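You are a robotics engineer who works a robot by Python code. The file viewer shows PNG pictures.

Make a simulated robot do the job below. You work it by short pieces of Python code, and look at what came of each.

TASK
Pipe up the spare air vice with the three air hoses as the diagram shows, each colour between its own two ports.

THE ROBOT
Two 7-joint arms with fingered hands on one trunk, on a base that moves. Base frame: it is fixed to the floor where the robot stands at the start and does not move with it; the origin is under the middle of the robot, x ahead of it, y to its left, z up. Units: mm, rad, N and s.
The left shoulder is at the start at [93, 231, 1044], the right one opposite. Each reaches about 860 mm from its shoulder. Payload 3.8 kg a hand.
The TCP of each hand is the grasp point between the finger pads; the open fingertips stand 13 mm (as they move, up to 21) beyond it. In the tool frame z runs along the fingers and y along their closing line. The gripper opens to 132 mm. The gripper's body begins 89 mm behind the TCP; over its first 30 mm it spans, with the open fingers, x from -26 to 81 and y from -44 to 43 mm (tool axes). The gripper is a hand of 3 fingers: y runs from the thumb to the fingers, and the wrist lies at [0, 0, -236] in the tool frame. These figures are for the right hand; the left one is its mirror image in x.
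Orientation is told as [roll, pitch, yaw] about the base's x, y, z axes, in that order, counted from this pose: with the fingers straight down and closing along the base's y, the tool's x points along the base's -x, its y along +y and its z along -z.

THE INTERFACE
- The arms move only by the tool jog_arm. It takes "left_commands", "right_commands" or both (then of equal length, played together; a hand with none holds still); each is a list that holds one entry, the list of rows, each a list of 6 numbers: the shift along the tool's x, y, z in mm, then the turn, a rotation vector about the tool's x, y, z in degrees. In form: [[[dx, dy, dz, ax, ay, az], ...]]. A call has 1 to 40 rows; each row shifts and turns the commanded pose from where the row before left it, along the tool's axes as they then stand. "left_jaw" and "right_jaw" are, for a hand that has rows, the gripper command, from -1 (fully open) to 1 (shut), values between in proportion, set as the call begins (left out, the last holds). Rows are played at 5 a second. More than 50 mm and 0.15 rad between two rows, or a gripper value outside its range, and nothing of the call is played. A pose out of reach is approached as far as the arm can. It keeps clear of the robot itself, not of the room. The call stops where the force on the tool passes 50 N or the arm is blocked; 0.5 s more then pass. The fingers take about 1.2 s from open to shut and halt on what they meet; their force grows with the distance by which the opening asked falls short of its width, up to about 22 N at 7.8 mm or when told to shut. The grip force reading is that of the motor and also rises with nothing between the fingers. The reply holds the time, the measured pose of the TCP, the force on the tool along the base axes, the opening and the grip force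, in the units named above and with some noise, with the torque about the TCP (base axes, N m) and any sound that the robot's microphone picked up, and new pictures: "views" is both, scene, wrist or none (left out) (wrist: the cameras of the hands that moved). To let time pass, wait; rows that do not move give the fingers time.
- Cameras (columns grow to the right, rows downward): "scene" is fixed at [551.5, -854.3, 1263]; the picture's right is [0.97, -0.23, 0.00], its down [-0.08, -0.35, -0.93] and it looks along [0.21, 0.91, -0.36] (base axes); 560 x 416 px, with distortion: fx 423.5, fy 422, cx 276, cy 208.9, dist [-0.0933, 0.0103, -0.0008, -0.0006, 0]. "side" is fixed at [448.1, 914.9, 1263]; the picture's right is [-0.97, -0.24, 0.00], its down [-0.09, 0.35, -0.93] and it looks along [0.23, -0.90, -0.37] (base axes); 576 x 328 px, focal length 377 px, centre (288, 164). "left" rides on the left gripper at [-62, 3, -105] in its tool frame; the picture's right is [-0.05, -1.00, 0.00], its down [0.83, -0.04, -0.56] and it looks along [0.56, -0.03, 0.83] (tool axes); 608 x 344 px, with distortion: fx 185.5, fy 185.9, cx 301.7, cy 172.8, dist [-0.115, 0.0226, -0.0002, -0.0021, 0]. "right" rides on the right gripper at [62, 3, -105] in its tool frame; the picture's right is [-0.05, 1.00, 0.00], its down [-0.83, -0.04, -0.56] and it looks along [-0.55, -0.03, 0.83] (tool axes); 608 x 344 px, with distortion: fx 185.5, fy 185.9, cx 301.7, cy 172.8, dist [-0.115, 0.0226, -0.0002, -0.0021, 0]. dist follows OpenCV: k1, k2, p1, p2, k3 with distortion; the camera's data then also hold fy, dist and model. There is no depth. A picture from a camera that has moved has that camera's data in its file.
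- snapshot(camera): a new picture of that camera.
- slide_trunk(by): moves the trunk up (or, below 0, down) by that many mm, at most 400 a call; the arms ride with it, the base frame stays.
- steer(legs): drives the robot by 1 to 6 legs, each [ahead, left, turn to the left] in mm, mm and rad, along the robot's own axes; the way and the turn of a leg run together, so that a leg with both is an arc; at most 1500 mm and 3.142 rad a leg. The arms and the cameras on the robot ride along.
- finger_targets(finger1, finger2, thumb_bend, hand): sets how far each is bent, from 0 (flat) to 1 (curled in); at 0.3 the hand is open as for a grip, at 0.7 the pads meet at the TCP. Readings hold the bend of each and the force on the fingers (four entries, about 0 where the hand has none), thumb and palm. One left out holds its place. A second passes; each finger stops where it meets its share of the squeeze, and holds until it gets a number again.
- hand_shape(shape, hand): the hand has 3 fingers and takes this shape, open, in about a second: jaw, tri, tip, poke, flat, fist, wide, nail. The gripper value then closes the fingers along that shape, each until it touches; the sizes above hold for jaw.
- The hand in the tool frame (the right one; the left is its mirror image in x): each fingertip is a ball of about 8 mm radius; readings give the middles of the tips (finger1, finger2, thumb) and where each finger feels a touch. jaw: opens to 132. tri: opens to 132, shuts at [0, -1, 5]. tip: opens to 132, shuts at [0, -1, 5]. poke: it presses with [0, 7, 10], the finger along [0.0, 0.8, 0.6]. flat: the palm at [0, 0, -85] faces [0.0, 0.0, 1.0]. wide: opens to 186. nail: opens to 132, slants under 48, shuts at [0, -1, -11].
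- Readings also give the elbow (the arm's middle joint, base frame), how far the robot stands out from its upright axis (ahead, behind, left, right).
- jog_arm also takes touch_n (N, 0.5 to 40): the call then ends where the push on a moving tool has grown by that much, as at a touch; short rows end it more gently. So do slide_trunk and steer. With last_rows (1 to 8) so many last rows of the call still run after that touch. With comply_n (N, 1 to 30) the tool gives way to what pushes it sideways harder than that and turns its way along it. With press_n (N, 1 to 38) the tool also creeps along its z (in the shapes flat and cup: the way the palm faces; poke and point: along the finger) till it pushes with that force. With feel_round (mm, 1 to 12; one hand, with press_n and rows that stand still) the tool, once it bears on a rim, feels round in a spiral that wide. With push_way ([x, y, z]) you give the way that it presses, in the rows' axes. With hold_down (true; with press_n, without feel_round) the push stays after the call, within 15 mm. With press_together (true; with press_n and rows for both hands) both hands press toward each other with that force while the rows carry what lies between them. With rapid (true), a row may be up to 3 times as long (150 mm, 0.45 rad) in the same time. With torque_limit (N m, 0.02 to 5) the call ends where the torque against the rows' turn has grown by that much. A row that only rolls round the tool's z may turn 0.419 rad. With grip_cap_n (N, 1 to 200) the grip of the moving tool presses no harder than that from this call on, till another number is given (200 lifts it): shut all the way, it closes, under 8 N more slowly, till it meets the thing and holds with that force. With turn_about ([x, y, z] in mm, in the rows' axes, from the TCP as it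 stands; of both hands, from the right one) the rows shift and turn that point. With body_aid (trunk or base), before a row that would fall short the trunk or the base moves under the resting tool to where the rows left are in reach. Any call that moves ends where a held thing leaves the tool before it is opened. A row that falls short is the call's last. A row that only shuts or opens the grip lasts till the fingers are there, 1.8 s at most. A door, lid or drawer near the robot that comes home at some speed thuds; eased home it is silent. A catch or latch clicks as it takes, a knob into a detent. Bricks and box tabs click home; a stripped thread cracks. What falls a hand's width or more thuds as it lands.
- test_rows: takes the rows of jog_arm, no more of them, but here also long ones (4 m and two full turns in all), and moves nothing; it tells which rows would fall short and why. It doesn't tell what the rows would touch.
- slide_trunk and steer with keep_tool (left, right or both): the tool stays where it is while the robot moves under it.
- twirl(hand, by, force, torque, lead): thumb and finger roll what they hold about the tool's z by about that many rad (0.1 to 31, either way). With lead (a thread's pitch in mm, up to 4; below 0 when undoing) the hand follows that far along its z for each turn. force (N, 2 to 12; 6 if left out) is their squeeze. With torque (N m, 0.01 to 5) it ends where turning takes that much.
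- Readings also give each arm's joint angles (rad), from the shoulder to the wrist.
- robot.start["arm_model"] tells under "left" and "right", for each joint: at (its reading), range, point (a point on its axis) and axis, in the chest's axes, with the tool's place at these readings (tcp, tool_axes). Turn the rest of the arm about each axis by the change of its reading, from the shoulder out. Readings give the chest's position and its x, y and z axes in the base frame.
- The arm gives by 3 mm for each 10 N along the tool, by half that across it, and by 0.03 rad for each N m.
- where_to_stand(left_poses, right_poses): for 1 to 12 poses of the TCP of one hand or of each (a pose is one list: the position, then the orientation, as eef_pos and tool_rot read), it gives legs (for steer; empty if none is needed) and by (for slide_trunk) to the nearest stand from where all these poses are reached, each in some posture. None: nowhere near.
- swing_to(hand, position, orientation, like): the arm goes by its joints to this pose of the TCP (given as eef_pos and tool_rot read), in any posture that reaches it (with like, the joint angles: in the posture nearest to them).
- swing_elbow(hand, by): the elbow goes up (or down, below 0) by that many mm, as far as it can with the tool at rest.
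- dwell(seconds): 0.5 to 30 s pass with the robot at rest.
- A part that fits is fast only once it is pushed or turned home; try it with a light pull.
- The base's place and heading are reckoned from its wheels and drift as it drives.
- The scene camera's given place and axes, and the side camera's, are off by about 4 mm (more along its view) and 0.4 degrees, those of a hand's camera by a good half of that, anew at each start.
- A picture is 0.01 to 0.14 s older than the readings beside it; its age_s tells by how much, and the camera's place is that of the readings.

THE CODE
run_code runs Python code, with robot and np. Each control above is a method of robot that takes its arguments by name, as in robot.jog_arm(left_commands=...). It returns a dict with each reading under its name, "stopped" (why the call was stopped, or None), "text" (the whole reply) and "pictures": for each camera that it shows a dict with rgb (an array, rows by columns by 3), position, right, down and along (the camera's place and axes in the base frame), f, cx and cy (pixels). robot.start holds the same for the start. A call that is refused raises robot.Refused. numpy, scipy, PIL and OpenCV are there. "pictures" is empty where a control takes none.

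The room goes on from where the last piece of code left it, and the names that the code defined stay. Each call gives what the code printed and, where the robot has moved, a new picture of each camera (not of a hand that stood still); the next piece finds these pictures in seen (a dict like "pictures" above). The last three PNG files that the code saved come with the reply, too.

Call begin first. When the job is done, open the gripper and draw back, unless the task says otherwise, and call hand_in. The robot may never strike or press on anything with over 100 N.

Request:
begin()

```text
The code runs in /workdir/runs/start0.
t: 0.0
left_eef_pos: [319.5, 190.3, 1138.9]
left_tool_rot: [-0.001, 0.0, 0.003]
left_ft_force: [0.2, -0.9, 0.4]
left_torque: [-0.01, 0.01, -0.04]
left_opening: 131.8
left_grasp_force: 0.1
left_shape: jaw
left_bend: [0.3, 0.3, 0.3]
left_finger forces: [0.1, 0.0, 0.1, 0.0, 0.0, 0.0]
left_fingertips: [[-12.0, 74.0, 5.4], [12.3, 74.0, 5.2], [0.1, -75.1, 4.8]]
left_joint angles: [2.833, 1.393, -1.258, 1.925, -0.679, 2.011, -0.176]
left_elbow: [253.5, 442.7, 1227.1]
right_eef_pos: [360.2, -95.0, 1071.8]
right_tool_rot: [0.0, -0.001, -0.001]
right_ft_force: [0.3, 0.3, 0.3]
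right_torque: [0.04, -0.02, -0.02]
right_opening: 132.0
right_grasp_force: 0.1
right_shape: jaw
right_bend: [0.3, 0.3, 0.3]
right_finger forces: [0.1, 0.1, 0.0, 0.1, 0.0, 0.1]
right_fingertips: [[12.0, 73.8, 5.2], [-11.0, 73.9, 5.1], [0.6, -74.7, 4.3]]
right_joint angles: [2.384, 1.014, -0.859, 1.932, 2.203, -2.011, 0.117]
right_elbow: [366.3, -356.9, 1165.4]
trunk travel left (down, up): [-325.0, 157.0]
robot x, y, heading: [-1.4, -1.8, -0.005]
stands out: [440.0, 283.0, 511.0, 430.0]
chest position: [49.4, -1.2, 1025.5]
chest axes: [[0.8578, 0.0, -0.514], [0.0, 1.0, 0.0], [0.514, 0.0, 0.8578]]
at 0 s; pictures: scene, right, left, side
```

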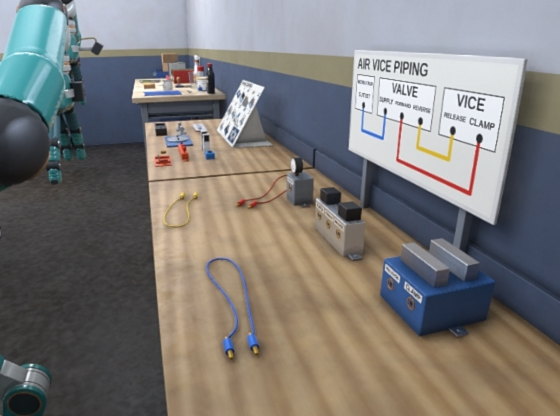

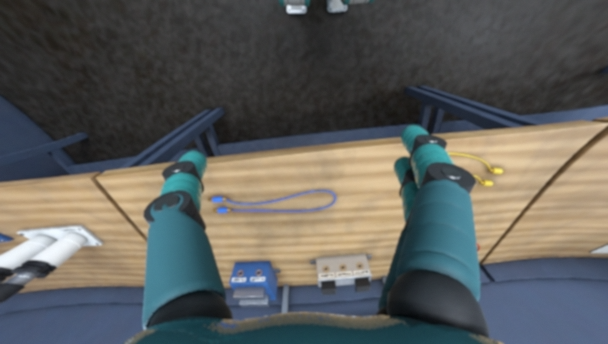

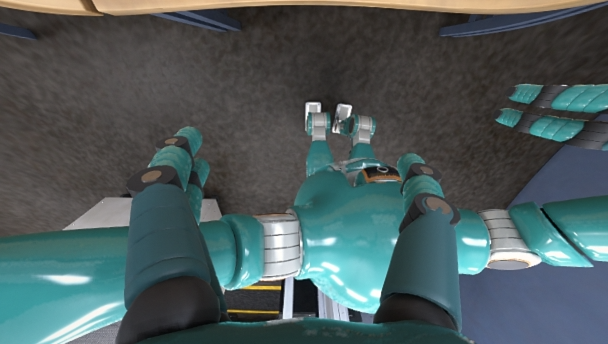

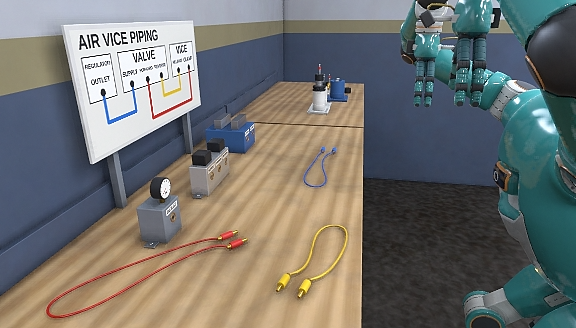

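```python
import cv2, json
from PIL import Image
st=robot.start
print(st.keys())
print(st['arm_model'])
for k,p in st['pictures'].items():
    print(k,{a:(b if a!='rgb' else b.shape) for a,b in p.items()})
def save(img,name,scale=1,box=None):
    im=Image.fromarray(np.asarray(img).astype(np.uint8))
    if box: im=im.crop(box)
    if scale!=1: im=im.resize((int(im.width*scale),int(im.height*scale)),Image.BICUBIC)
    im.save(name)
save(st['pictures']['scene']['rgb'],'a.png',4,(270,40,560,360))
save(st['pictures']['side']['rgb'],'b.png',4,(30,10,370,328))
```

```text
dict_keys(['stopped', 'text', 't', 'left_eef_pos', 'left_tool_rot', 'left_ft_force', 'left_torque', 'left_opening', 'left_grasp_force', 'left_shape', 'left_bend', 'left_finger forces', 'left_fingertips', 'left_joint angles', 'left_elbow', 'right_eef_pos', 'right_tool_rot', 'right_ft_force', 'right_torque', 'right_opening', 'right_grasp_force', 'right_shape', 'right_bend', 'right_finger forces', 'right_fingertips', 'right_joint angles', 'right_elbow', 'trunk travel left (down, up)', 'robot x, y, heading', 'stands out', 'chest position', 'chest axes', 'pictures', 'arm_model'])
{'left': {'at': [2.83215, 1.39347, -1.25908, 1.92492, -0.67981, 2.00992, -0.17575], 'range': [[-1.15192, 2.96706], [-0.40143, 2.56563], [-2.56563, 2.56563], [0.03491, 2.51327], [-2.86234, 2.86234], [-2.00713, 2.00713], [-3.00197, 3.00197]], 'point': [[20.0, 173.9, 0.0], [26.2, 231.1, 38.0], [39.7, 300.7, 103.9], [70.3, 442.8, 279.0], [66.1, 371.0, 348.0], [49.7, 190.8, 438.7], [78.0, 190.8, 391.5]], 'axis': [[0.0, -0.9553, -0.2955], [-0.9525, -0.09, 0.291], [-0.1399, -0.7193, -0.6805], [0.9896, -0.1256, -0.0707], [0.081, 0.8903, -0.4481], [0.8445, 0.1775, 0.5052], [-0.5135, 0.0011, 0.8581]], 'slides': [False, False, False, False, False, False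, False], 'tcp': [171.1, 190.6, 235.9], 'tool_axes': [[-0.8581, -0.0027, -0.5135], [-0.0018, 1.0, -0.0023], [0.5135, -0.0011, -0.8581]]}, 'right': {'at': [2.38342, 1.01473, -0.85835, 1.93278, 2.20173, -2.00992, 0.11676], 'range': [[-1.15192, 2.96706], [-0.40143, 2.56563], [-2.56563, 2.56563], [0.03491, 2.51327], [-2.86234, 2.86234], [-2.00713, 2.00713], [-3.00197, 3.00197]], 'point': [[20.0, -173.9, 0.0], [34.0, -232.5, 33.6], [84.3, -277.4, 103.0], [197.5, -358.9, 282.9], [181.1, -278.0, 338.7], [118.6, -96.1, 401.7], [146.9, -96.0, 354.5]], 'axis': [[0.0, -0.9553, 0.2955], [0.726, -0.2032, -0.6569], [0.5193, -0.4642, 0.7175], [-0.8441, -0.4098, 0.3458], [-0.3088, 0.8987, 0.3114], [0.852, 0.1158, 0.5106], [0.514, 0.0006, -0.8578]], 'slides': [False, False, False, False, False, False, False], 'tcp': [240.1, -95.9, 199.0], 'tool_axes': [[-0.8578, 0.0007, -0.514], [0.0003, 1.0, 0.0009], [0.514, 0.0006, -0.8578]]}}
scene {'position': array([ 551.5, -854.3, 1263. ]), 'right': array([ 0.9743, -0.2253,  0.    ]), 'down': array([-0.0817, -0.3535, -0.9318]), 'along': array([ 0.2099,  0.9079, -0.3629]), 'f': 423.5, 'cx': 276.0, 'cy': 208.9, 'fy': 422.0, 'dist': array([-0.0933,  0.0103, -0.0008, -0.0006,  0.    ]), 'model': 'radial', 'age_s': 0.12, 'rgb': (416, 560, 3)}
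right {'position': array([ 297.8,  -92.3, 1177.3]), 'right': array([ 5.230e-02,  9.986e-01, -2.000e-04]), 'down': array([ 0.8311, -0.0434,  0.5545]), 'along': array([ 0.5538, -0.0292, -0.8322]), 'f': 185.5, 'cx': 301.7, 'cy': 172.8, 'fy': 185.9, 'dist': array([-0.115 ,  0.0226, -0.0002, -0.0021,  0.    ]), 'model': 'radial', 'age_s': 0.123, 'rgb': (344, 608, 3)}
left {'position': array([ 381.9,  194. , 1243.9]), 'right': array([ 5.470e-02, -9.985e-01,  9.000e-04]), 'down': array([-0.8302, -0.045 ,  0.5557]), 'along': array([-0.5549, -0.0312, -0.8314]), 'f': 185.5, 'cx': 301.7, 'cy': 172.8, 'fy': 185.9, 'dist': array([-0.115 ,  0.0226, -0.0002, -0.0021,  0.    ]), 'model': 'radial', 'age_s': 0.115, 'rgb': (344, 608, 3)}
side {'position': array([ 448.1,  914.9, 1263. ]), 'right': array([-0.97  , -0.2431,  0.    ]), 'down': array([-0.0888,  0.3544, -0.9309]), 'along': array([ 0.2263, -0.9029, -0.3653]), 'f': 376.8, 'cx': 288.0, 'cy': 164.0, 'age_s': 0.114, 'rgb': (328, 576, 3)}
at 0 s; pictures: a.png, b.png
```

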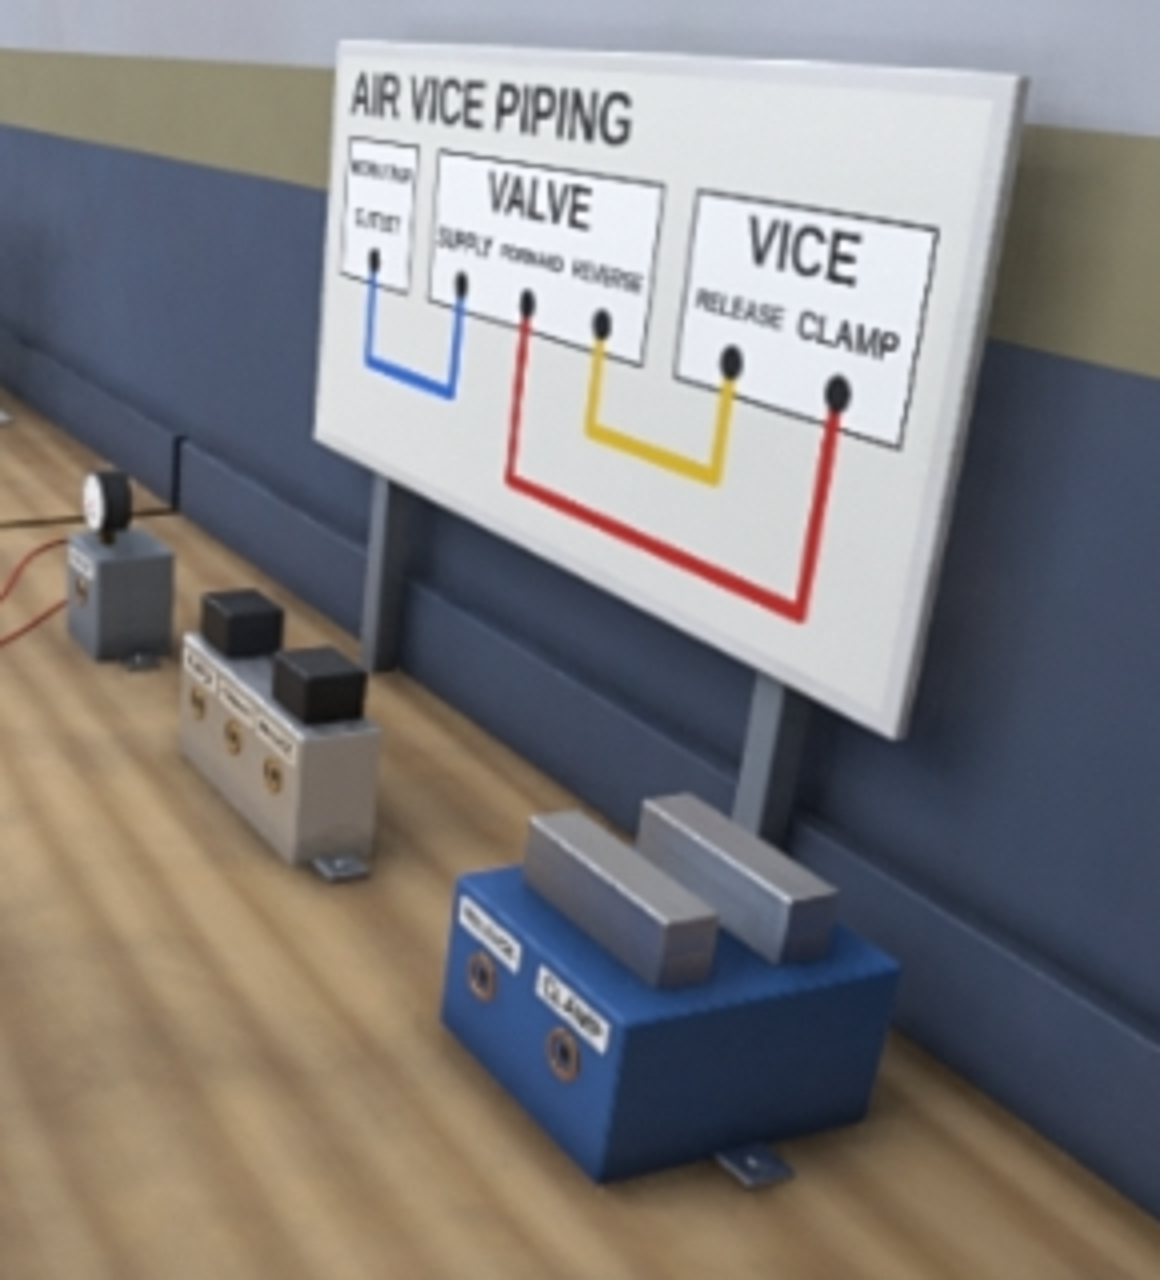

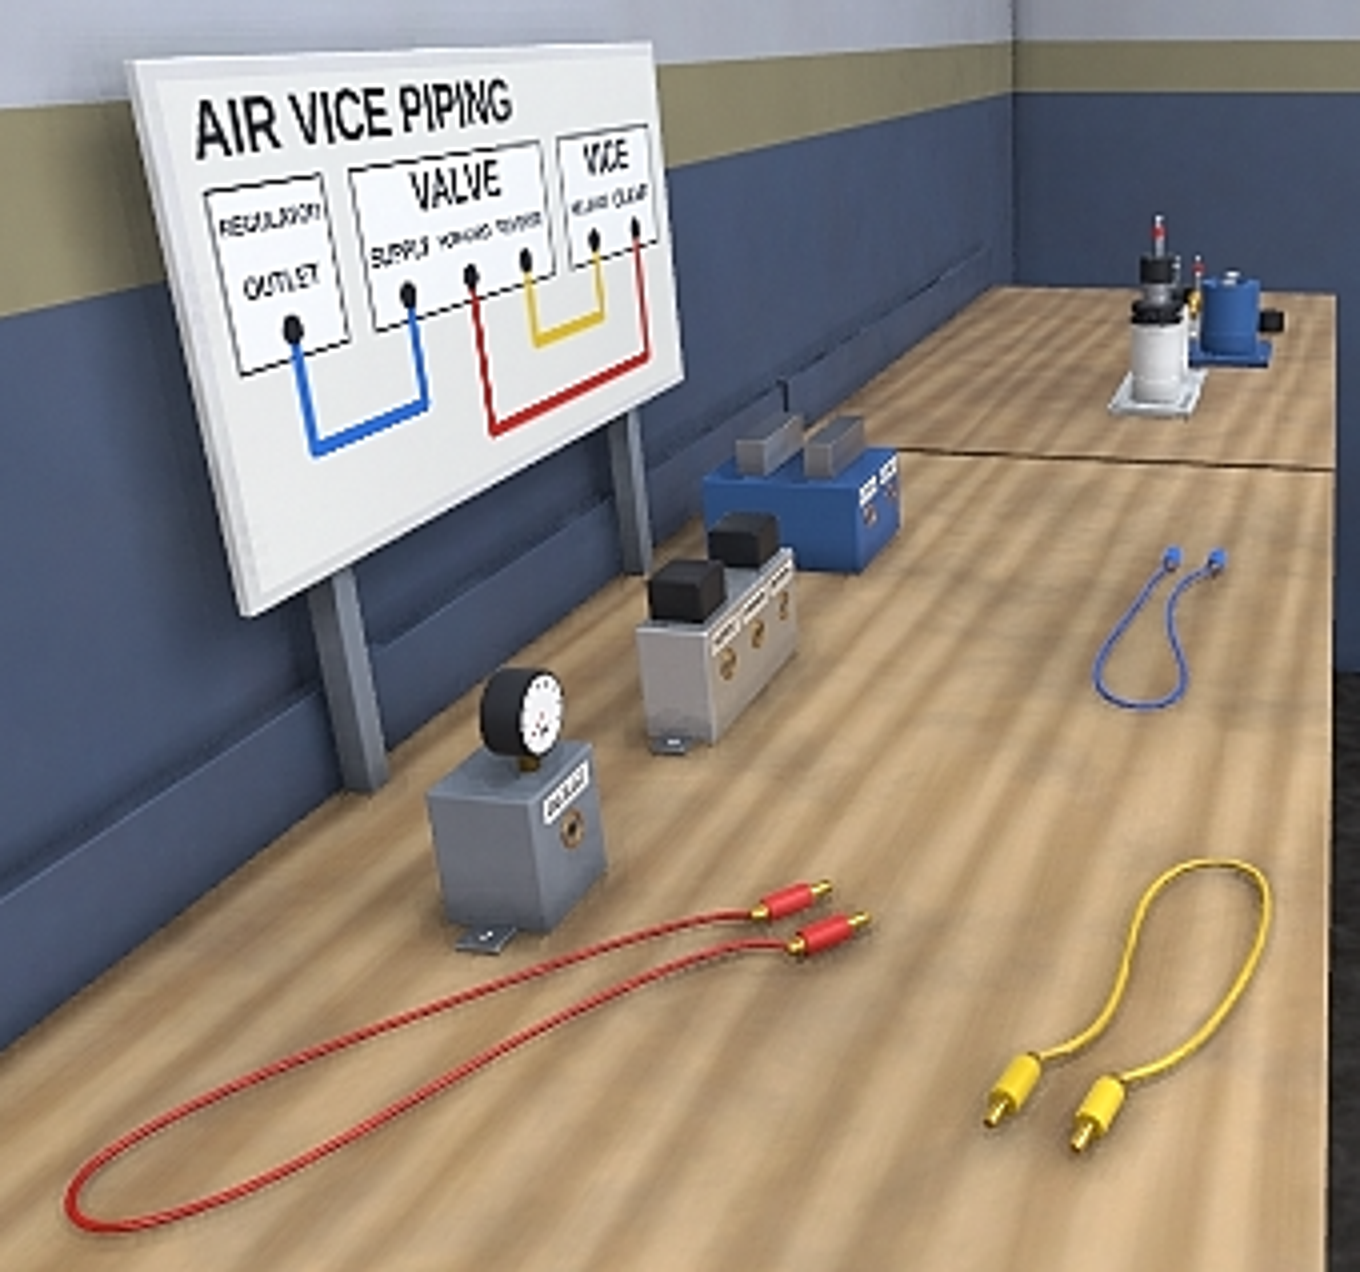

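```python
from scipy.spatial.transform import Rotation as Rot
np.set_printoptions(precision=1,suppress=True,linewidth=150)
def KD(p):
    K=np.array([[p['f'],0,p['cx']],[0,p.get('fy',p['f']),p['cy']],[0,0,1.]])
    D=np.array(p.get('dist',np.zeros(5)),float)
    return K,D
def camR(p): return np.array([p['right'],p['down'],p['along']]).T
def ray(p,uv):
    K,D=KD(p)
    n=cv2.undistortPointsIter(np.array([[uv]],float),K,D,None,None,(cv2.TERM_CRITERIA_COUNT|cv2.TERM_CRITERIA_EPS,100,1e-9))[0,0]
    d=camR(p)@np.array([n[0],n[1],1.]); return np.array(p['position'],float),d/np.linalg.norm(d)
def proj(p,X):
    K,D=KD(p); X=np.atleast_2d(np.array(X,float))
    c=(X-p['position'])@camR(p)
    uv,_=cv2.projectPoints(c,np.zeros(3),np.zeros(3),K,D); return uv[:,0].squeeze()
def tri(*obs):
    A=np.zeros((3,3));b=np.zeros(3);rs=[]
    for p,uv in obs:
        o,d=ray(p,uv);M=np.eye(3)-np.outer(d,d);A+=M;b+=M@o;rs.append((o,M))
    X=np.linalg.solve(A,b); return X,np.array([np.linalg.norm(M@(X-o)) for o,M in rs])
def onz(p,uv,z):
    o,d=ray(p,uv); return o+d*(z-o[2])/d[2]
def onplane(p,uv,P,n):
    o,d=ray(p,uv); return o+d*np.dot(np.array(P)-o,n)/np.dot(d,n)
S0=st['pictures']['scene'];D0=st['pictures']['side'];R0=st['pictures']['right']
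a=lambda x,y:(270+x/4-.5,40+y/4-.5)
b=lambda x,y:(30+x/4-.5,10+y/4-.5)
for n,u,v in [('outlet',a(82,590),b(572,828)),('supply',a(198,700),b(728,663)),('fwd',a(233,738),b(758,632)),('rev',a(273,775),b(785,604)),('release',a(482,976),b(869,513)),('clamp',a(563,1054),b(892,495)),
   ('boardTL',a(338,42),b(128,62)),('boardTR',a(1026,76),b(652,42)),('boardBL',a(316,438),b(245,614)),('boardBR',a(902,738),b(684,378)),('gauge',a(97,502),b(542,713))]:
    print(n,*tri((S0,u),(D0,v)))
save(S0['rgb'],'a.png',5,(140,160,320,380))
save(R0['rgb'],'b.png',4,(190,120,520,320))
```

```text
outlet [857.8 292.9 869. ] [1.9 1.9]
supply [872.4  67.1 868.9] [1.8 1.8]
fwd [875.6   9.6 867.7] [1. 1.]
rev [879.1 -46.5 868. ] [1.4 1.4]
release [ 894.1 -270.5  868.1] [0.6 0.6]
clamp [ 896.8 -335.2  866.7] [2.5 2.5]
boardTL [1037.4  293.9 1251.7] [4. 4.]
boardTR [1075.2 -295.4 1252.4] [1.2 1.2]
boardBL [1036.5  293.6  974.2] [1.8 1.8]
boardBR [1073.3 -295.   974.2] [2.3 2.3]
gauge [867.6 291.9 935.2] [2.5 2.5]
at 0 s; pictures: a.png, b.png
```

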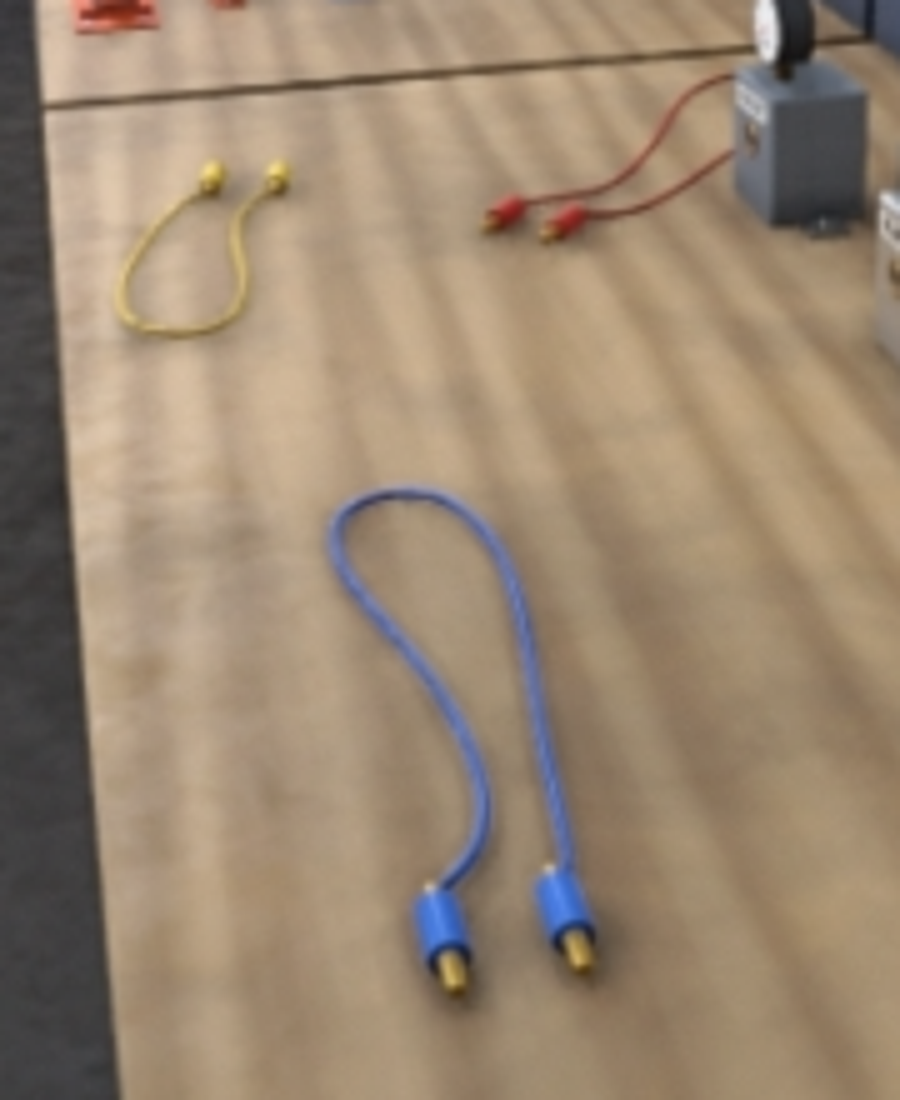

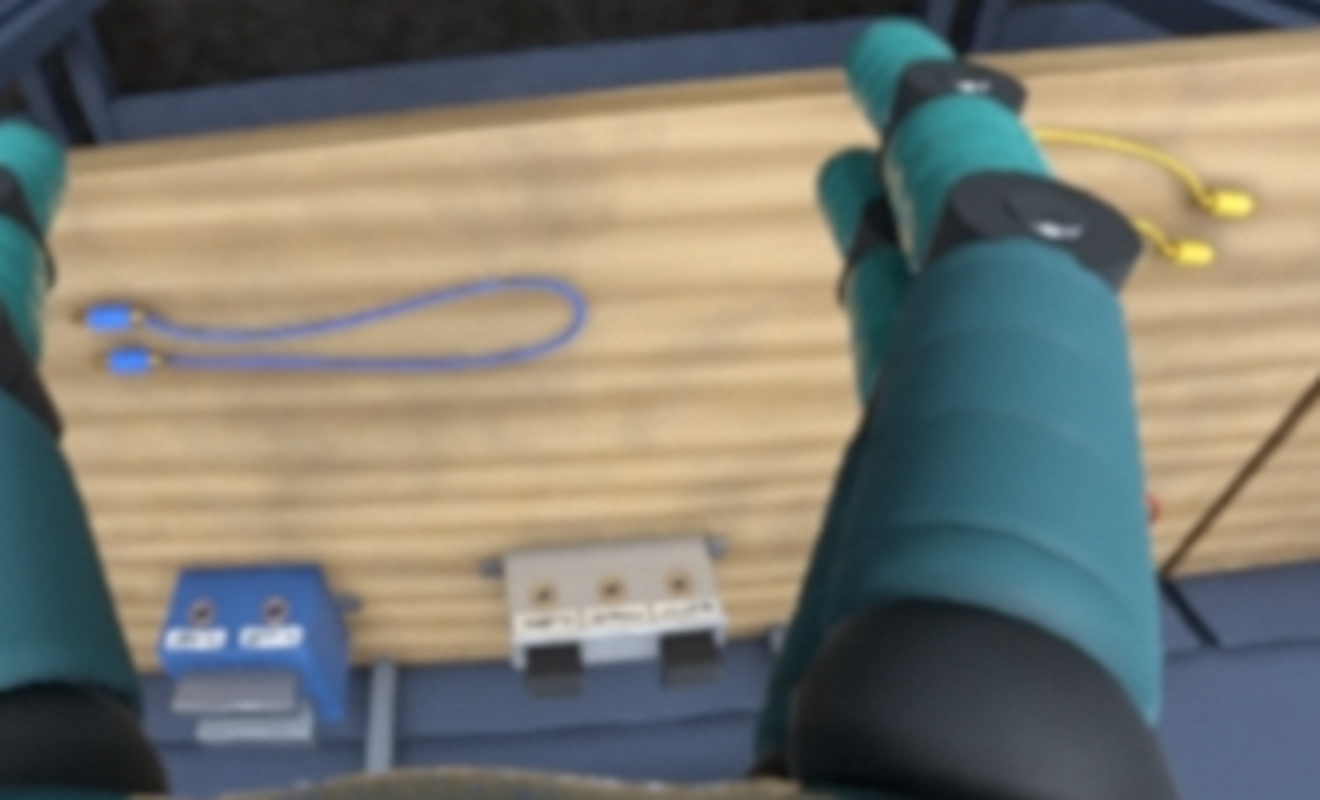

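```python
c=lambda x,y:(140+x/5-.5,160+y/5-.5)
for n,u,v in [('blueA',c(442,925),b(1217,561)),('blueB',c(565,903),b(1173,558)),('yelA',c(212,176),b(1100,1108)),('yelB',c(277,176),b(1015,1081)),('redA',c(508,210),b(827,933)),('redB',c(568,219),b(788,902)),
  ('redAtip',c(484,227),b(868,918)),('redBtip',c(543,236),b(829,886)),('blueloop',c(405,492),b(1142,707)),('yelloop',c(180,333),b(1222,862))]:
    print(n,*tri((S0,u),(D0,v)))
zt=805
for n,p,uv in [('edge',S0,c(45,105)),('edge',S0,c(120,1095)),('edge',D0,b(1335,470)),('edge',D0,b(1328,1260)),('redloop',D0,b(75,1215)),('bluetipA',S0,c(457,988)),('bluetipB',S0,c(583,967)),('yeltipA',D0,b(1079,1145)),('yeltipB',D0,b(992,1120)),
 ('valve bl',D0,b(713,743)),('valve br',S0,a(297,868)),('vice bl',D0,b(858,573)),('vice br',S0,a(600,1182)),('vice back',S0,a(865,1118)),('reg bl',D0,b(548,934)),('reg br',S0,a(97,659))]:
    print(n,onz(p,uv,zt))
```

```text
blueA [ 596.2 -323.5  831. ] [1.6 1.6]
blueB [ 634.9 -322.   831.3] [2. 2.]
yelA [546.5 402.2 833.9] [1.1 1.1]
yelB [585.9 393.9 833.8] [1.4 1.4]
redA [712.4 302.1 832.5] [1.8 1.8]
redB [743.7 279.  832.3] [2.1 2.1]
redAtip [696.3 282.5 831. ] [0.7 0.7]
redBtip [727.  258.9 831.6] [0.5 0.5]
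blueloop [612.5 -25.  825.2] [6.2 6.2]
yelloop [524.2 175.1 827.1] [0.7 0.7]
edge [428.7 674.1 805. ]
edge [ 497.3 -348.7  805. ]
edge [ 517.2 -734.3  805. ]
edge [447.7 434.3 805. ]
redloop [952.5 535.6 805. ]
bluetipA [ 601.5 -322.6  805. ]
bluetipB [ 642.1 -321.5  805. ]
yeltipA [558.4 393.6 805. ]
yeltipB [599.8 387.2 805. ]
valve bl [888.5  64.4 805. ]
valve br [900.7 -41.2 805. ]
vice bl [ 912.5 -286.2  805. ]
vice br [ 920.9 -343.4  805. ]
vice back [1063.2 -334.1  805. ]
reg bl [873.4 301.9 805. ]
reg br [878.3 317.7 805. ]
at 0 s; pictures: none, as the robot has not moved
```

```python
zt=823
for n,p,uv in [('edge',S0,c(45,105)),('edge',S0,c(120,1095)),('edge',D0,b(1335,470)),('edge',D0,b(1328,1260)),('redloop',D0,b(75,1215)),
 ('valve bl',D0,b(713,743)),('valve br',S0,a(297,868)),('vice bl',D0,b(858,573)),('vice br',S0,a(600,1182)),('vice back',S0,a(865,1118)),('reg bl',D0,b(548,934)),('reg br',S0,a(97,659))]:
    print(n,onz(p,uv,zt))
for n,p,uv in [('bluetipA',S0,c(457,988)),('bluetipB',S0,c(583,967)),('blueArear',S0,c(432,886)),('yeltipA',D0,b(1079,1145)),('yeltipB',D0,b(992,1120)),('yelArear',D0,b(1116,1075)),('redArear',D0,b(790,948)),('redAtip',D0,b(868,918))]:
    print(n,onz(p,uv,832))
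def length(p,pts,f,z=826):
    X=np.array([onz(p,f(*q),z) for q in pts]); return np.linalg.norm(np.diff(X,axis=0),axis=1).sum(),X
print(length(S0,[(440,888),(470,860),(486,810),(470,740),(420,665),(360,590),(335,540),(350,505),(405,492),(460,505),(500,555),(528,650),(545,750),(566,870)],c))
print(length(D0,[(1120,1078),(1180,1055),(1230,1000),(1265,930),(1262,880),(1222,862),(1175,873),(1142,910),(1120,975),(1100,1025),(1040,1058)],b))
print(length(D0,[(790,946),(745,945),(680,968),(560,1020),(420,1100),(280,1175),(130,1225),(80,1220),(72,1190),(120,1145),(260,1080),(420,1020),(580,960),(700,920),(755,914)],b))
save(D0['rgb'],'a.png',10,(200,220,330,310))
```

```text
edge [433.6 614.1 823. ]
edge [ 499.4 -368.6  823. ]
edge [ 514.5 -669.5  823. ]
edge [447.7 453.2 823. ]
redloop [932.6 550.5 823. ]
valve bl [871.2  97.8 823. ]
valve br [887.  -73.1 823. ]
vice bl [ 894.2 -239.   823. ]
vice br [ 906.4 -363.5  823. ]
vice back [1043.1 -354.6  823. ]
reg bl [856.7 325.9 823. ]
reg br [865.5 271.6 823. ]
bluetipA [ 598.5 -354.   832. ]
bluetipB [ 636.7 -352.9  832. ]
blueArear [ 597.1 -304.6  832. ]
yeltipA [551.9 424.3 832. ]
yeltipB [590.9 418.3 832. ]
yelArear [545.7 376.7 832. ]
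redArear [723.7 319.7 832. ]
redAtip [695.  284.3 832. ]
(np.float64(592.2575474822368), array([[ 600.1, -298.5,  826. ],
       [ 611.5, -286.2,  826. ],
       [ 620.5, -260.4,  826. ],
       [ 620.8, -218. ,  826. ],
       [ 609. , -164.7,  826. ],
       [ 591.8, -103.9,  826. ],
       [ 585.1,  -60.2,  826. ],
       [ 593.9,  -30.3,  826. ],
       [ 618.6,  -23.4,  826. ],
       [ 640.6,  -40.7,  826. ],
       [ 651. ,  -88. ,  826. ],
       [ 650.6, -163.2,  826. ],
       [ 645.9, -230. ,  826. ],
       [ 641.2, -298.3,  826. ]]))
(np.float64(438.2752443197963), array([[544.9, 370.8, 826. ],
       [521.4, 348.2, 826. ],
       [504.5, 300.9, 826. ],
       [494.5, 236.1, 826. ],
       [501.3, 187. , 826. ],
       [525.1, 173.1, 826. ],
       [548.9, 191.3, 826. ],
       [559.9, 232.8, 826. ],
       [559.9, 293.6, 826. ],
       [561.4, 335.3, 826. ],
       [582.9, 365.8, 826. ]]))
(np.float64(676.3383296852974), array([[728.2, 309.7, 826. ],
       [750.9, 314.5, 826. ],
       [773.9, 341.1, 826. ],
       [809.7, 393.6, 826. ],
       [839. , 459.8, 826. ],
       [866.3, 514.3, 826. ],
       [904.1, 552.2, 826. ],
       [925.2, 554.8, 826. ],
       [941.7, 542. , 826. ],
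       [943.7, 515.4, 826. ],
       [916.4, 465.3, 826. ],
       [873.8, 409.7, 826. ],
       [825.8, 347. , 826. ],
       [783.4, 298.8, 826. ],
       [757.8, 286.4, 826. ]]))
at 0 s; pictures: a.png
```

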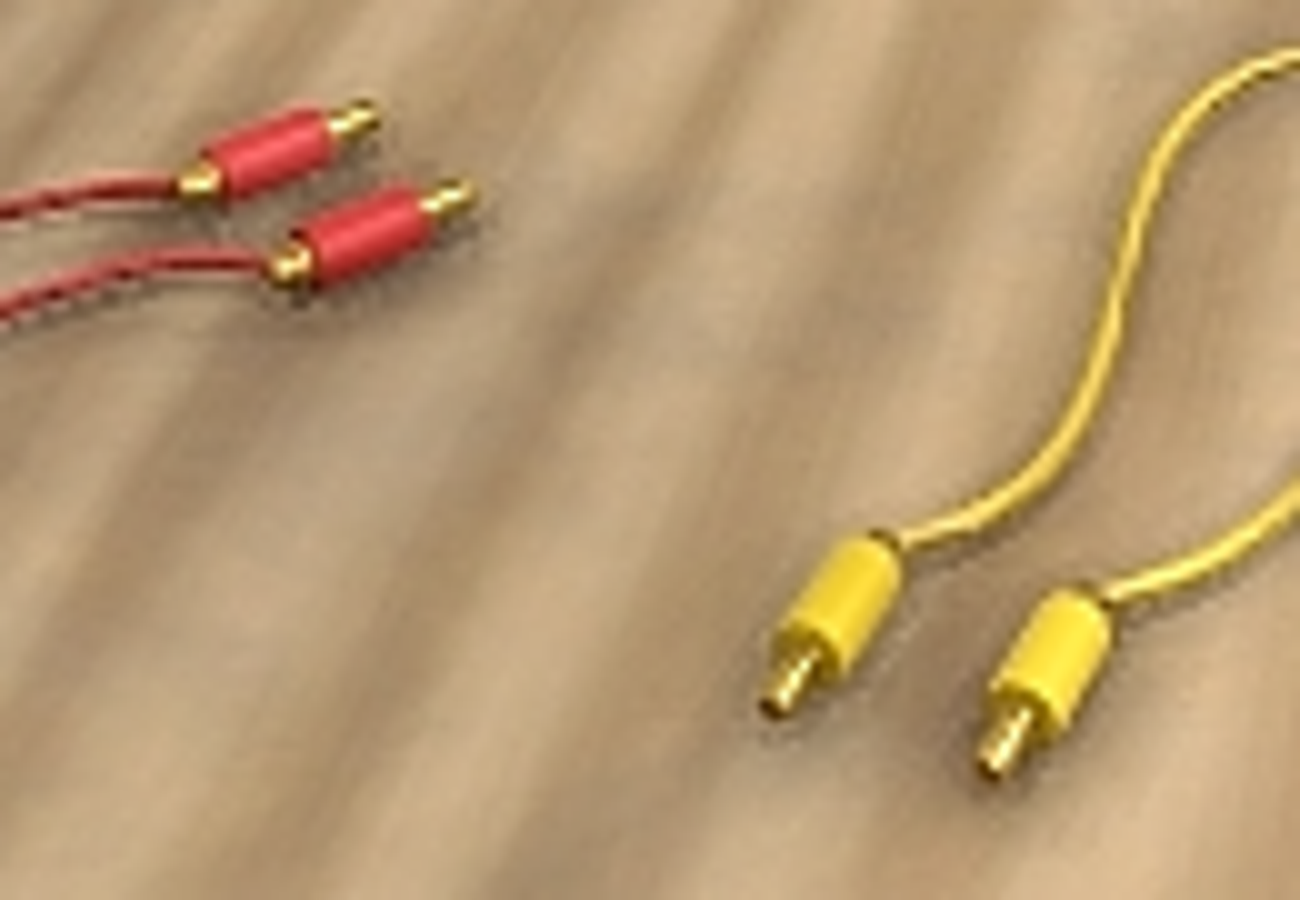

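```python
import time
RZ0=np.diag([-1.,1,-1])
def Rm(rpy): return Rot.from_euler('xyz',rpy).as_matrix()@RZ0
def rpy(R): return Rot.from_matrix(R@RZ0).as_euler('xyz')
last=dict(st)
def upd(r):
    global last
    last=r; return r
def pose(h,r=None):
    r=r or last
    return np.array(r[h+'_eef_pos'],float),Rm(r[h+'_tool_rot'])
def brief(r,h='right'):
    print('t',r['t'],'stop',r['stopped'],'pos',r[h+'_eef_pos'],'rot',r[h+'_tool_rot'],'F',r[h+'_ft_force'],'T',r[h+'_torque'],'open',r[h+'_opening'],'grip',r[h+'_grasp_force'], {k:v for k,v in r.items() if 'sound' in k or 'hear' in k})
for sh in ['tri','tip','nail','jaw']:
    r=upd(robot.hand_shape(shape=sh,hand='right'))
    print(sh,r['right_fingertips'],r['right_bend'])
    r=upd(robot.jog_arm(right_commands=[[[0]*6]*6],right_jaw=0.7))
    print('  ',r['right_opening'],r['right_fingertips'],r['right_bend'])
print(r['text'])
for P in ([850,293,868],[850,60,868],[870,-335,868],[600,-322,832],[546,402,832]):
    print(P,robot.where_to_stand(right_poses=[P+[0,0,0.06]]))
```

```text
tri [[12.0, 73.8, 5.2], [-11.0, 73.9, 5.1], [0.6, -74.7, 4.3]] [0.3, 0.3, 0.3]
   19.4 [[12.5, 18.1, 5.0], [-11.6, 18.5, 4.8], [0.2, -18.9, 4.9]] [0.64, 0.64, 0.64]
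tip [[12.3, 71.9, 6.3], [-11.9, 72.4, 5.6], [-0.5, -73.4, 6.1]] [0.31, 0.31, 0.31]
   19.7 [[12.1, 16.4, 5.7], [-12.3, 16.9, 4.8], [-0.6, -19.4, 3.3]] [0.64, 0.64, 0.64]
nail [[12.3, 71.2, 6.2], [-12.4, 71.0, 6.5], [-0.2, -72.2, 4.9]] [0.32, 0.32, 0.33]
   19.9 [[11.7, 18.0, -11.6], [-11.9, 18.5, -10.5], [-0.4, -18.8, -12.3]] [0.7, 0.7, 0.53]
jaw [[12.2, 68.4, 7.2], [-12.4, 69.1, 6.7], [0.0, -72.2, 5.1]] [0.33, 0.33, 0.32]
   19.3 [[12.4, 17.6, 5.8], [-12.1, 18.8, 5.1], [-0.3, -18.9, 3.8]] [0.64, 0.64, 0.64]
t: 17.8
left_eef_pos: [319.5, 190.3, 1138.9]
left_tool_rot: [-0.001, 0.0, 0.003]
left_ft_force: [-1.2, 0.6, 0.8]
left_mean force: [0.05, -0.1, -0.03]
left_torque: [-0.03, 0.02, -0.02]
left_opening: 131.8
left_grasp_force: 0.0
left_shape: jaw
left_bend: [0.3, 0.3, 0.3]
left_finger forces: [0.0, 0.1, 0.0, 0.1, 0.0, 0.1]
left_fingertips: [[-12.0, 74.0, 5.4], [12.3, 74.0, 5.2], [0.1, -75.1, 4.8]]
left_joint angles: [2.833, 1.393, -1.258, 1.925, -0.679, 2.011, -0.176]
left_elbow: [253.5, 442.7, 1227.1]
right_eef_pos: [360.2, -95.0, 1071.8]
right_tool_rot: [0.0, -0.001, -0.001]
right_ft_force: [-0.7, -0.6, -0.4]
right_mean force: [-0.11, -0.01, -0.04]
right_torque: [0.02, -0.03, -0.01]
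right_opening: 19.3
right_grasp_force: 0.0
right_shape: jaw
right_bend: [0.64, 0.64, 0.64]
right_finger forces: [0.1, 0.0, 0.0, 0.0, 0.0, 0.1]
right_fingertips: [[12.4, 17.6, 5.8], [-12.1, 18.8, 5.1], [-0.3, -18.9, 3.8]]
right_joint angles: [2.384, 1.014, -0.859, 1.932, 2.203, -2.011, 0.117]
right_elbow: [366.3, -356.9, 1165.4]
right joints allow a turn about the tool's z of: [3.142, -2.967]
trunk travel left (down, up): [-325.0, 157.0]
robot x, y, heading: [-1.4, -1.8, -0.005]
stands out: [440.0, 283.0, 511.0, 430.0]
chest position: [49.4, -1.2, 1025.5]
chest axes: [[0.8578, 0.0, -0.5141], [0.0, 1.0, 0.0], [0.5141, 0.0, 0.8578]]
[850, 293, 868] {'stopped': None, 'text': 'legs: [[300.0, 225.0, 0.0], [0.0, 0.0, 0.262]]\nby: 0.0', 'legs': [[300.0, 225.0, 0.0], [0.0, 0.0, 0.262]], 'by': 0.0, 'pictures': {}}
[850, 60, 868] {'stopped': None, 'text': 'legs: [[300.0, 150.0, 0.0]]\nby: 0.0', 'legs': [[300.0, 150.0, 0.0]], 'by': 0.0, 'pictures': {}}
[870, -335, 868] {'stopped': None, 'text': 'legs: [[300.0, 0.0, 0.0]]\nby: 0.0', 'legs': [[300.0, 0.0, 0.0]], 'by': 0.0, 'pictures': {}}
[600, -322, 832] {'stopped': None, 'text': 'legs: [[75.0, 0.0, 0.0]]\nby: 0.0', 'legs': [[75.0, 0.0, 0.0]], 'by': 0.0, 'pictures': {}}
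[546, 402, 832] {'stopped': None, 'text': 'legs: [[225.0, 225.0, 0.0]]\nby: 0.0', 'legs': [[225.0, 225.0, 0.0]], 'by': 0.0, 'pictures': {}}
at 18 s; pictures: scene, right, side
```

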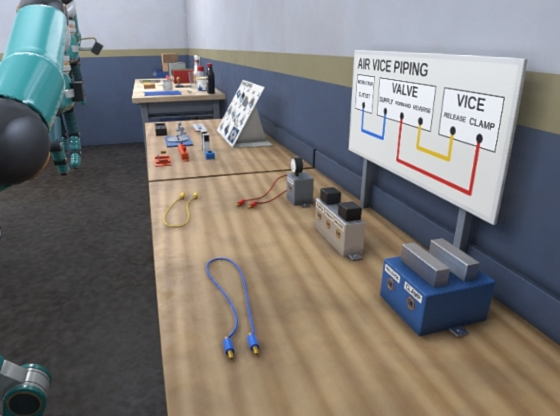

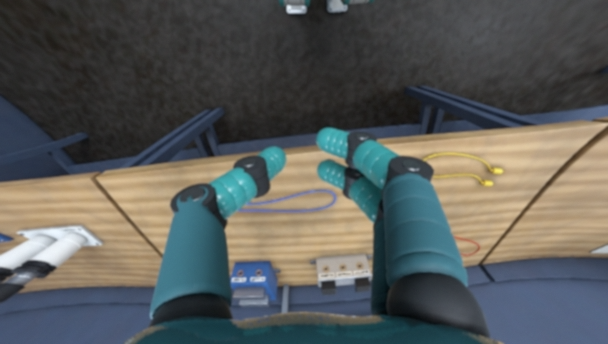

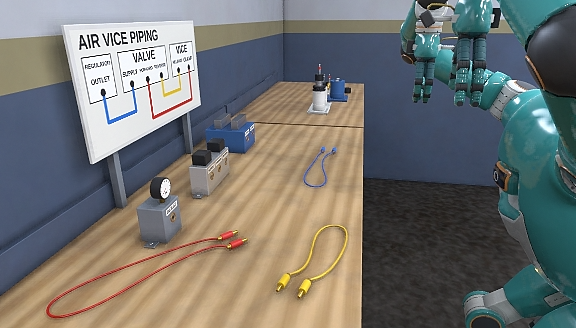

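```python
L0=st['pictures']['left']
print('knee',tri((S0,(28,385)),(D0,(480,305))))
print('feet',onz(L0,(313,103),30),onz(L0,(343,105),30), onz(L0,(313,103),500))
for uv in [(497,200),(493,170),(464,305)]:
    print(uv,onplane(D0,uv,[0,0,0],[0,1,0]))
print('bench leg',onz(R0,(215,112),0),onz(R0,(412,92),0))
save(L0['rgb'],'a.png',2)
save(D0['rgb'],'b.png',3,(340,0,576,328))
```

```text
knee (array([141.6,  -4.4, 527.6]), array([3.6, 3.6]))
feet [109.2 105.4  30. ] [109.7 -89.1  30. ] [214.8 139.7 500. ]
(497, 200) [156.3   0.  849. ]
(493, 170) [179.    0.  925.2]
(464, 305) [179.    0.  524.3]
bench leg [ 582.7 -666.5    0. ] [514.6 585.6   0. ]
at 18 s; pictures: a.png, b.png
```

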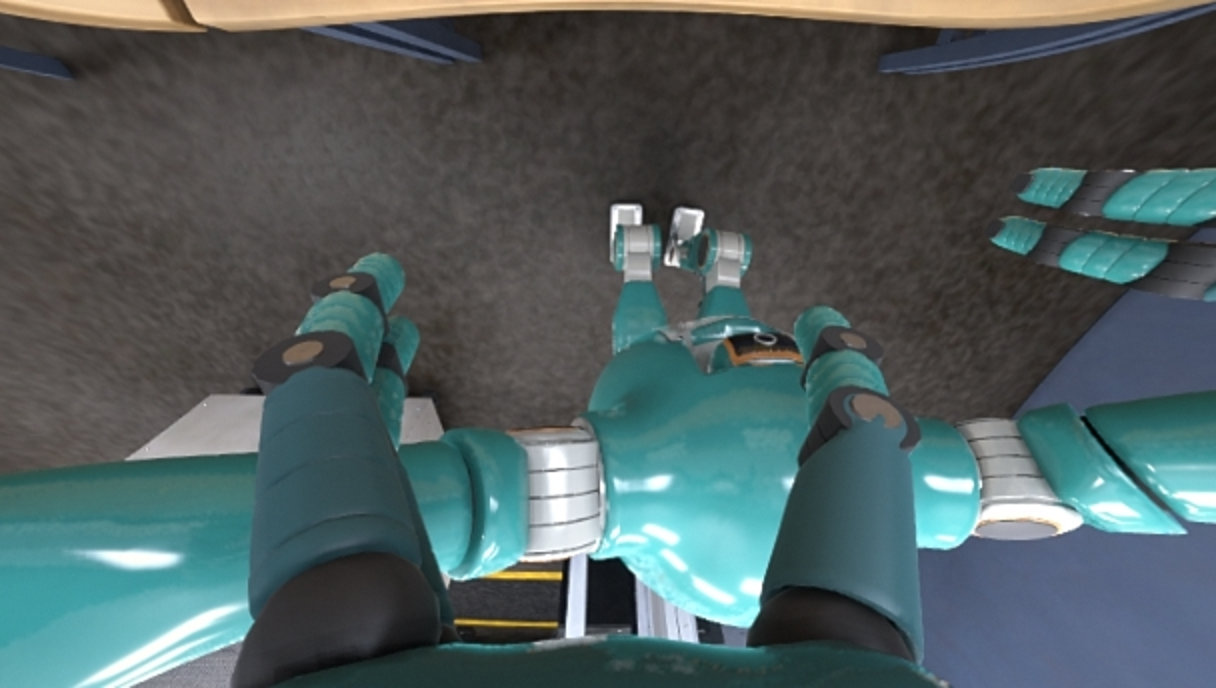

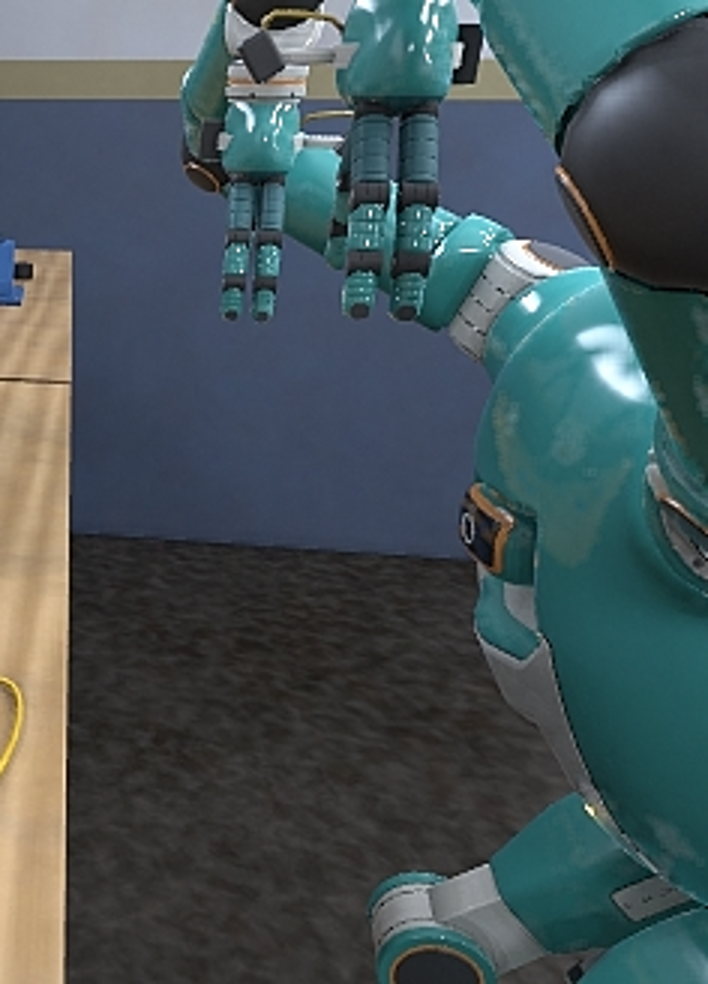

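```python
from scipy.optimize import least_squares
AM=st['arm_model']
def chest(r=None):
    r=r or last
    return np.array(r['chest position'],float),np.array(r['chest axes'],float).T
def fk_c(h,q):
    m=AM[h];R=np.eye(3);t=np.zeros(3);pts=[]
    for i in range(7):
        p=np.array(m['point'][i]);ax=np.array(m['axis'][i]);ax=ax/np.linalg.norm(ax)
        pts.append(R@p+t)
        Ri=Rot.from_rotvec(ax*(q[i]-m['at'][i])).as_matrix()
        t=t+R@(p-Ri@p);R=R@Ri
    return R@np.array(m['tcp'])+t,R@np.array(m['tool_axes']).T,np.array(pts)
def fk(h,q,ch=None):
    c0,Rc=ch or chest()
    p,R,pts=fk_c(h,q);return Rc@p+c0,Rc@R,pts@Rc.T+c0
print(fk('right',last['right_joint angles']),last['right_eef_pos'],last['right_elbow'])
for uv in [(105,198),(217,198),(65,230),(260,288),(510,207)]:
    print(uv,onz(L0,uv,0),onz(L0,uv,400),onz(L0,uv,800))
def ik(h,P,R,q0,ch=None,w=0.02):
    rg=np.array(AM[h]['range']);q0=np.clip(np.array(q0,float),rg[:,0]+1e-3,rg[:,1]-1e-3)
    def f(q):
        p,Rq,_=fk(h,q,ch)
        return np.r_[(p-P)/10,Rot.from_matrix(Rq@R.T).as_rotvec()*30,w*(q-q0)]
    s=least_squares(f,q0,bounds=(rg[:,0],rg[:,1]))
    return s.x,np.linalg.norm(s.fun[:6])
for P in ([60,430,560],[100,450,700],[150,450,800]):
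  for yaw in (0,1.5,-1.5):
    q,e=ik('left',np.array(P),Rm([0,0,yaw]),[0,0.5,0,1,0,0,0]);print(P,yaw,q.round(2).tolist(),round(e,2),fk('left',q)[2][3])
```

```text
(array([ 357.5,  -97.2, 1072.8]), array([[-1.,  0., -0.],
       [ 0.,  1., -0.],
       [ 0., -0., -1.]]), array([[  66.6, -175.1, 1015.2],
       [  95.8, -233.7, 1036.9],
       [ 174.7, -278.5, 1070.6],
       [ 364.3, -359.9, 1166.8],
       [ 378.9, -278.9, 1223. ],
       [ 357.7,  -97. , 1309.2],
       [ 357.7,  -97. , 1254.1]])) [360.2, -95.0, 1071.8] [366.3, -356.9, 1165.4]
(105, 198) [-862.4 2114.6    0. ] [-462.3 1497.   400. ] [-62.2 879.4 800. ]
(217, 198) [-765.1  901.6    0. ] [-396.3  674.   400. ] [-27.4 446.5 800. ]
(65, 230) [-1448.6  2994.1     0. ] [-860.  2093.6  400. ] [-271.3 1193.2  800. ]
(260, 288) [-2557.3   656.5     0. ] [-1612.2   507.8   400. ] [-667.  359.  800.]
(510, 207) [ -773.6 -2158.3     0. ] [ -402.  -1401.9   400. ] [ -30.5 -645.4  800. ]
[60, 430, 560] 0 [-0.58, 0.28, 0.5, 2.35, 0.7, -1.39, 1.29] 0.0 [-212.3  331.8  871.6]
[60, 430, 560] 1.5 [-0.47, 1.8, -0.63, 2.35, -0.13, -0.56, -1.45] 0.0 [  89.4  560.7 1063.8]
[60, 430, 560] -1.5 [-0.79, 0.88, 0.22, 2.33, 0.7, -0.93, 0.36] 0.0 [-162.4  475.1  991.2]
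[100, 450, 700] 0 [-1.15, 0.99, 0.84, 2.51, 1.23, -1.0, 1.77] 0.92 [-142.3  484.1 1104. ]
[100, 450, 700] 1.5 [-1.15, 0.99, 0.84, 2.51, -1.91, 1.0, 0.13] 0.92 [-142.2  484.2 1104.1]
[100, 450, 700] -1.5 [-1.15, 0.99, 0.84, 2.51, 1.23, -1.0, 0.27] 0.92 [-142.3  484.1 1104. ]
[150, 450, 800] 0 [-1.15, 1.01, 1.35, 2.51, 1.67, -1.29, 1.75] 1.36 [-129.8  489.4 1118.1]
[150, 450, 800] 1.5 [-1.15, 1.01, 1.35, 2.51, -1.47, 1.29, 0.11] 1.36 [-129.7  489.5 1118.1]
[150, 450, 800] -1.5 [-1.15, 1.01, 1.35, 2.51, 1.67, -1.29, 0.25] 1.36 [-129.8  489.4 1118.1]
at 18 s; pictures: none, as the robot has not moved
```

```python
for yaw in (0,1.5,-1.5):
    q,e=ik('left',np.array([70,440,380]),Rm([0,0,yaw]),[0,0.5,0,1,0,0,0]);print(yaw,q.round(2).tolist(),round(e,2),fk('left',q)[2][3])
q,e=ik('left',np.array([70,440,380]),Rm([0,0,0]),[0,0.5,0,1,0,0,0])
try:
    r=upd(robot.swing_to(hand='left',position=[70,440,380],orientation=[0,0,0],like=q.tolist()));print(r['text'])
except robot.Refused as e: print('refused',e)
```

```text
0 [-0.23, 0.13, 0.45, 1.73, 0.49, -1.11, 1.03] 0.0 [-140.8  296.2  772.3]
1.5 [0.3, 1.32, -1.32, 1.75, -0.03, -0.45, -1.59] 0.0 [ 76.3 543.6 896.9]
-1.5 [-0.33, 0.7, -0.1, 1.72, 0.6, -0.77, 0.18] 0.0 [-121.2  445.   846.3]
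t: 22.6
left_eef_pos: [264.1, 157.7, 754.2]
left_tool_rot: [-0.888, 0.689, -0.743]
left_ft_force: [0.1, -0.5, 0.6]
left_torque: [0.01, 0.02, 0.0]
left_opening: 131.8
left_grasp_force: 0.0
left_shape: jaw
left_bend: [0.3, 0.3, 0.3]
left_finger forces: [0.0, 0.0, 0.0, 0.1, 0.0, 0.1]
left_fingertips: [[-12.0, 74.0, 5.4], [12.3, 74.0, 5.2], [0.1, -75.1, 4.8]]
left_joint angles: [1.396, 1.208, -1.162, 1.963, -0.841, 1.557, -1.009]
left_elbow: [302.3, 476.3, 945.6]
right_eef_pos: [360.3, -94.9, 1071.9]
right_tool_rot: [0.0, -0.001, -0.001]
right_ft_force: [-0.2, -0.5, 0.1]
right_torque: [0.02, -0.01, 0.02]
right_opening: 19.3
right_grasp_force: 0.1
right_shape: jaw
right_bend: [0.64, 0.64, 0.64]
right_finger forces: [0.0, 0.1, 0.1, 0.1, 0.0, 0.0]
right_fingertips: [[12.4, 17.6, 5.8], [-12.1, 18.8, 5.1], [-0.3, -18.9, 3.8]]
right_joint angles: [2.379, 1.016, -0.859, 1.936, 2.199, -2.007, 0.117]
right_elbow: [366.3, -356.4, 1166.1]
the left wrist leant on something, up to 26 N
trunk travel left (down, up): [-327.0, 155.0]
robot x, y, heading: [-1.4, -1.8, -0.005]
stands out: [517.0, 283.0, 539.0, 431.0]
chest position: [51.0, -0.2, 1026.5]
chest axes: [[0.8588, 0.0, -0.5124], [0.0, 1.0, 0.0], [0.5124, 0.0, 0.8588]]
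stops so far: 1
stopped (left hand): the arm was blocked (hand on something outside); the commanded pose is now the measured one
at 23 s; pictures: scene, left, side
```

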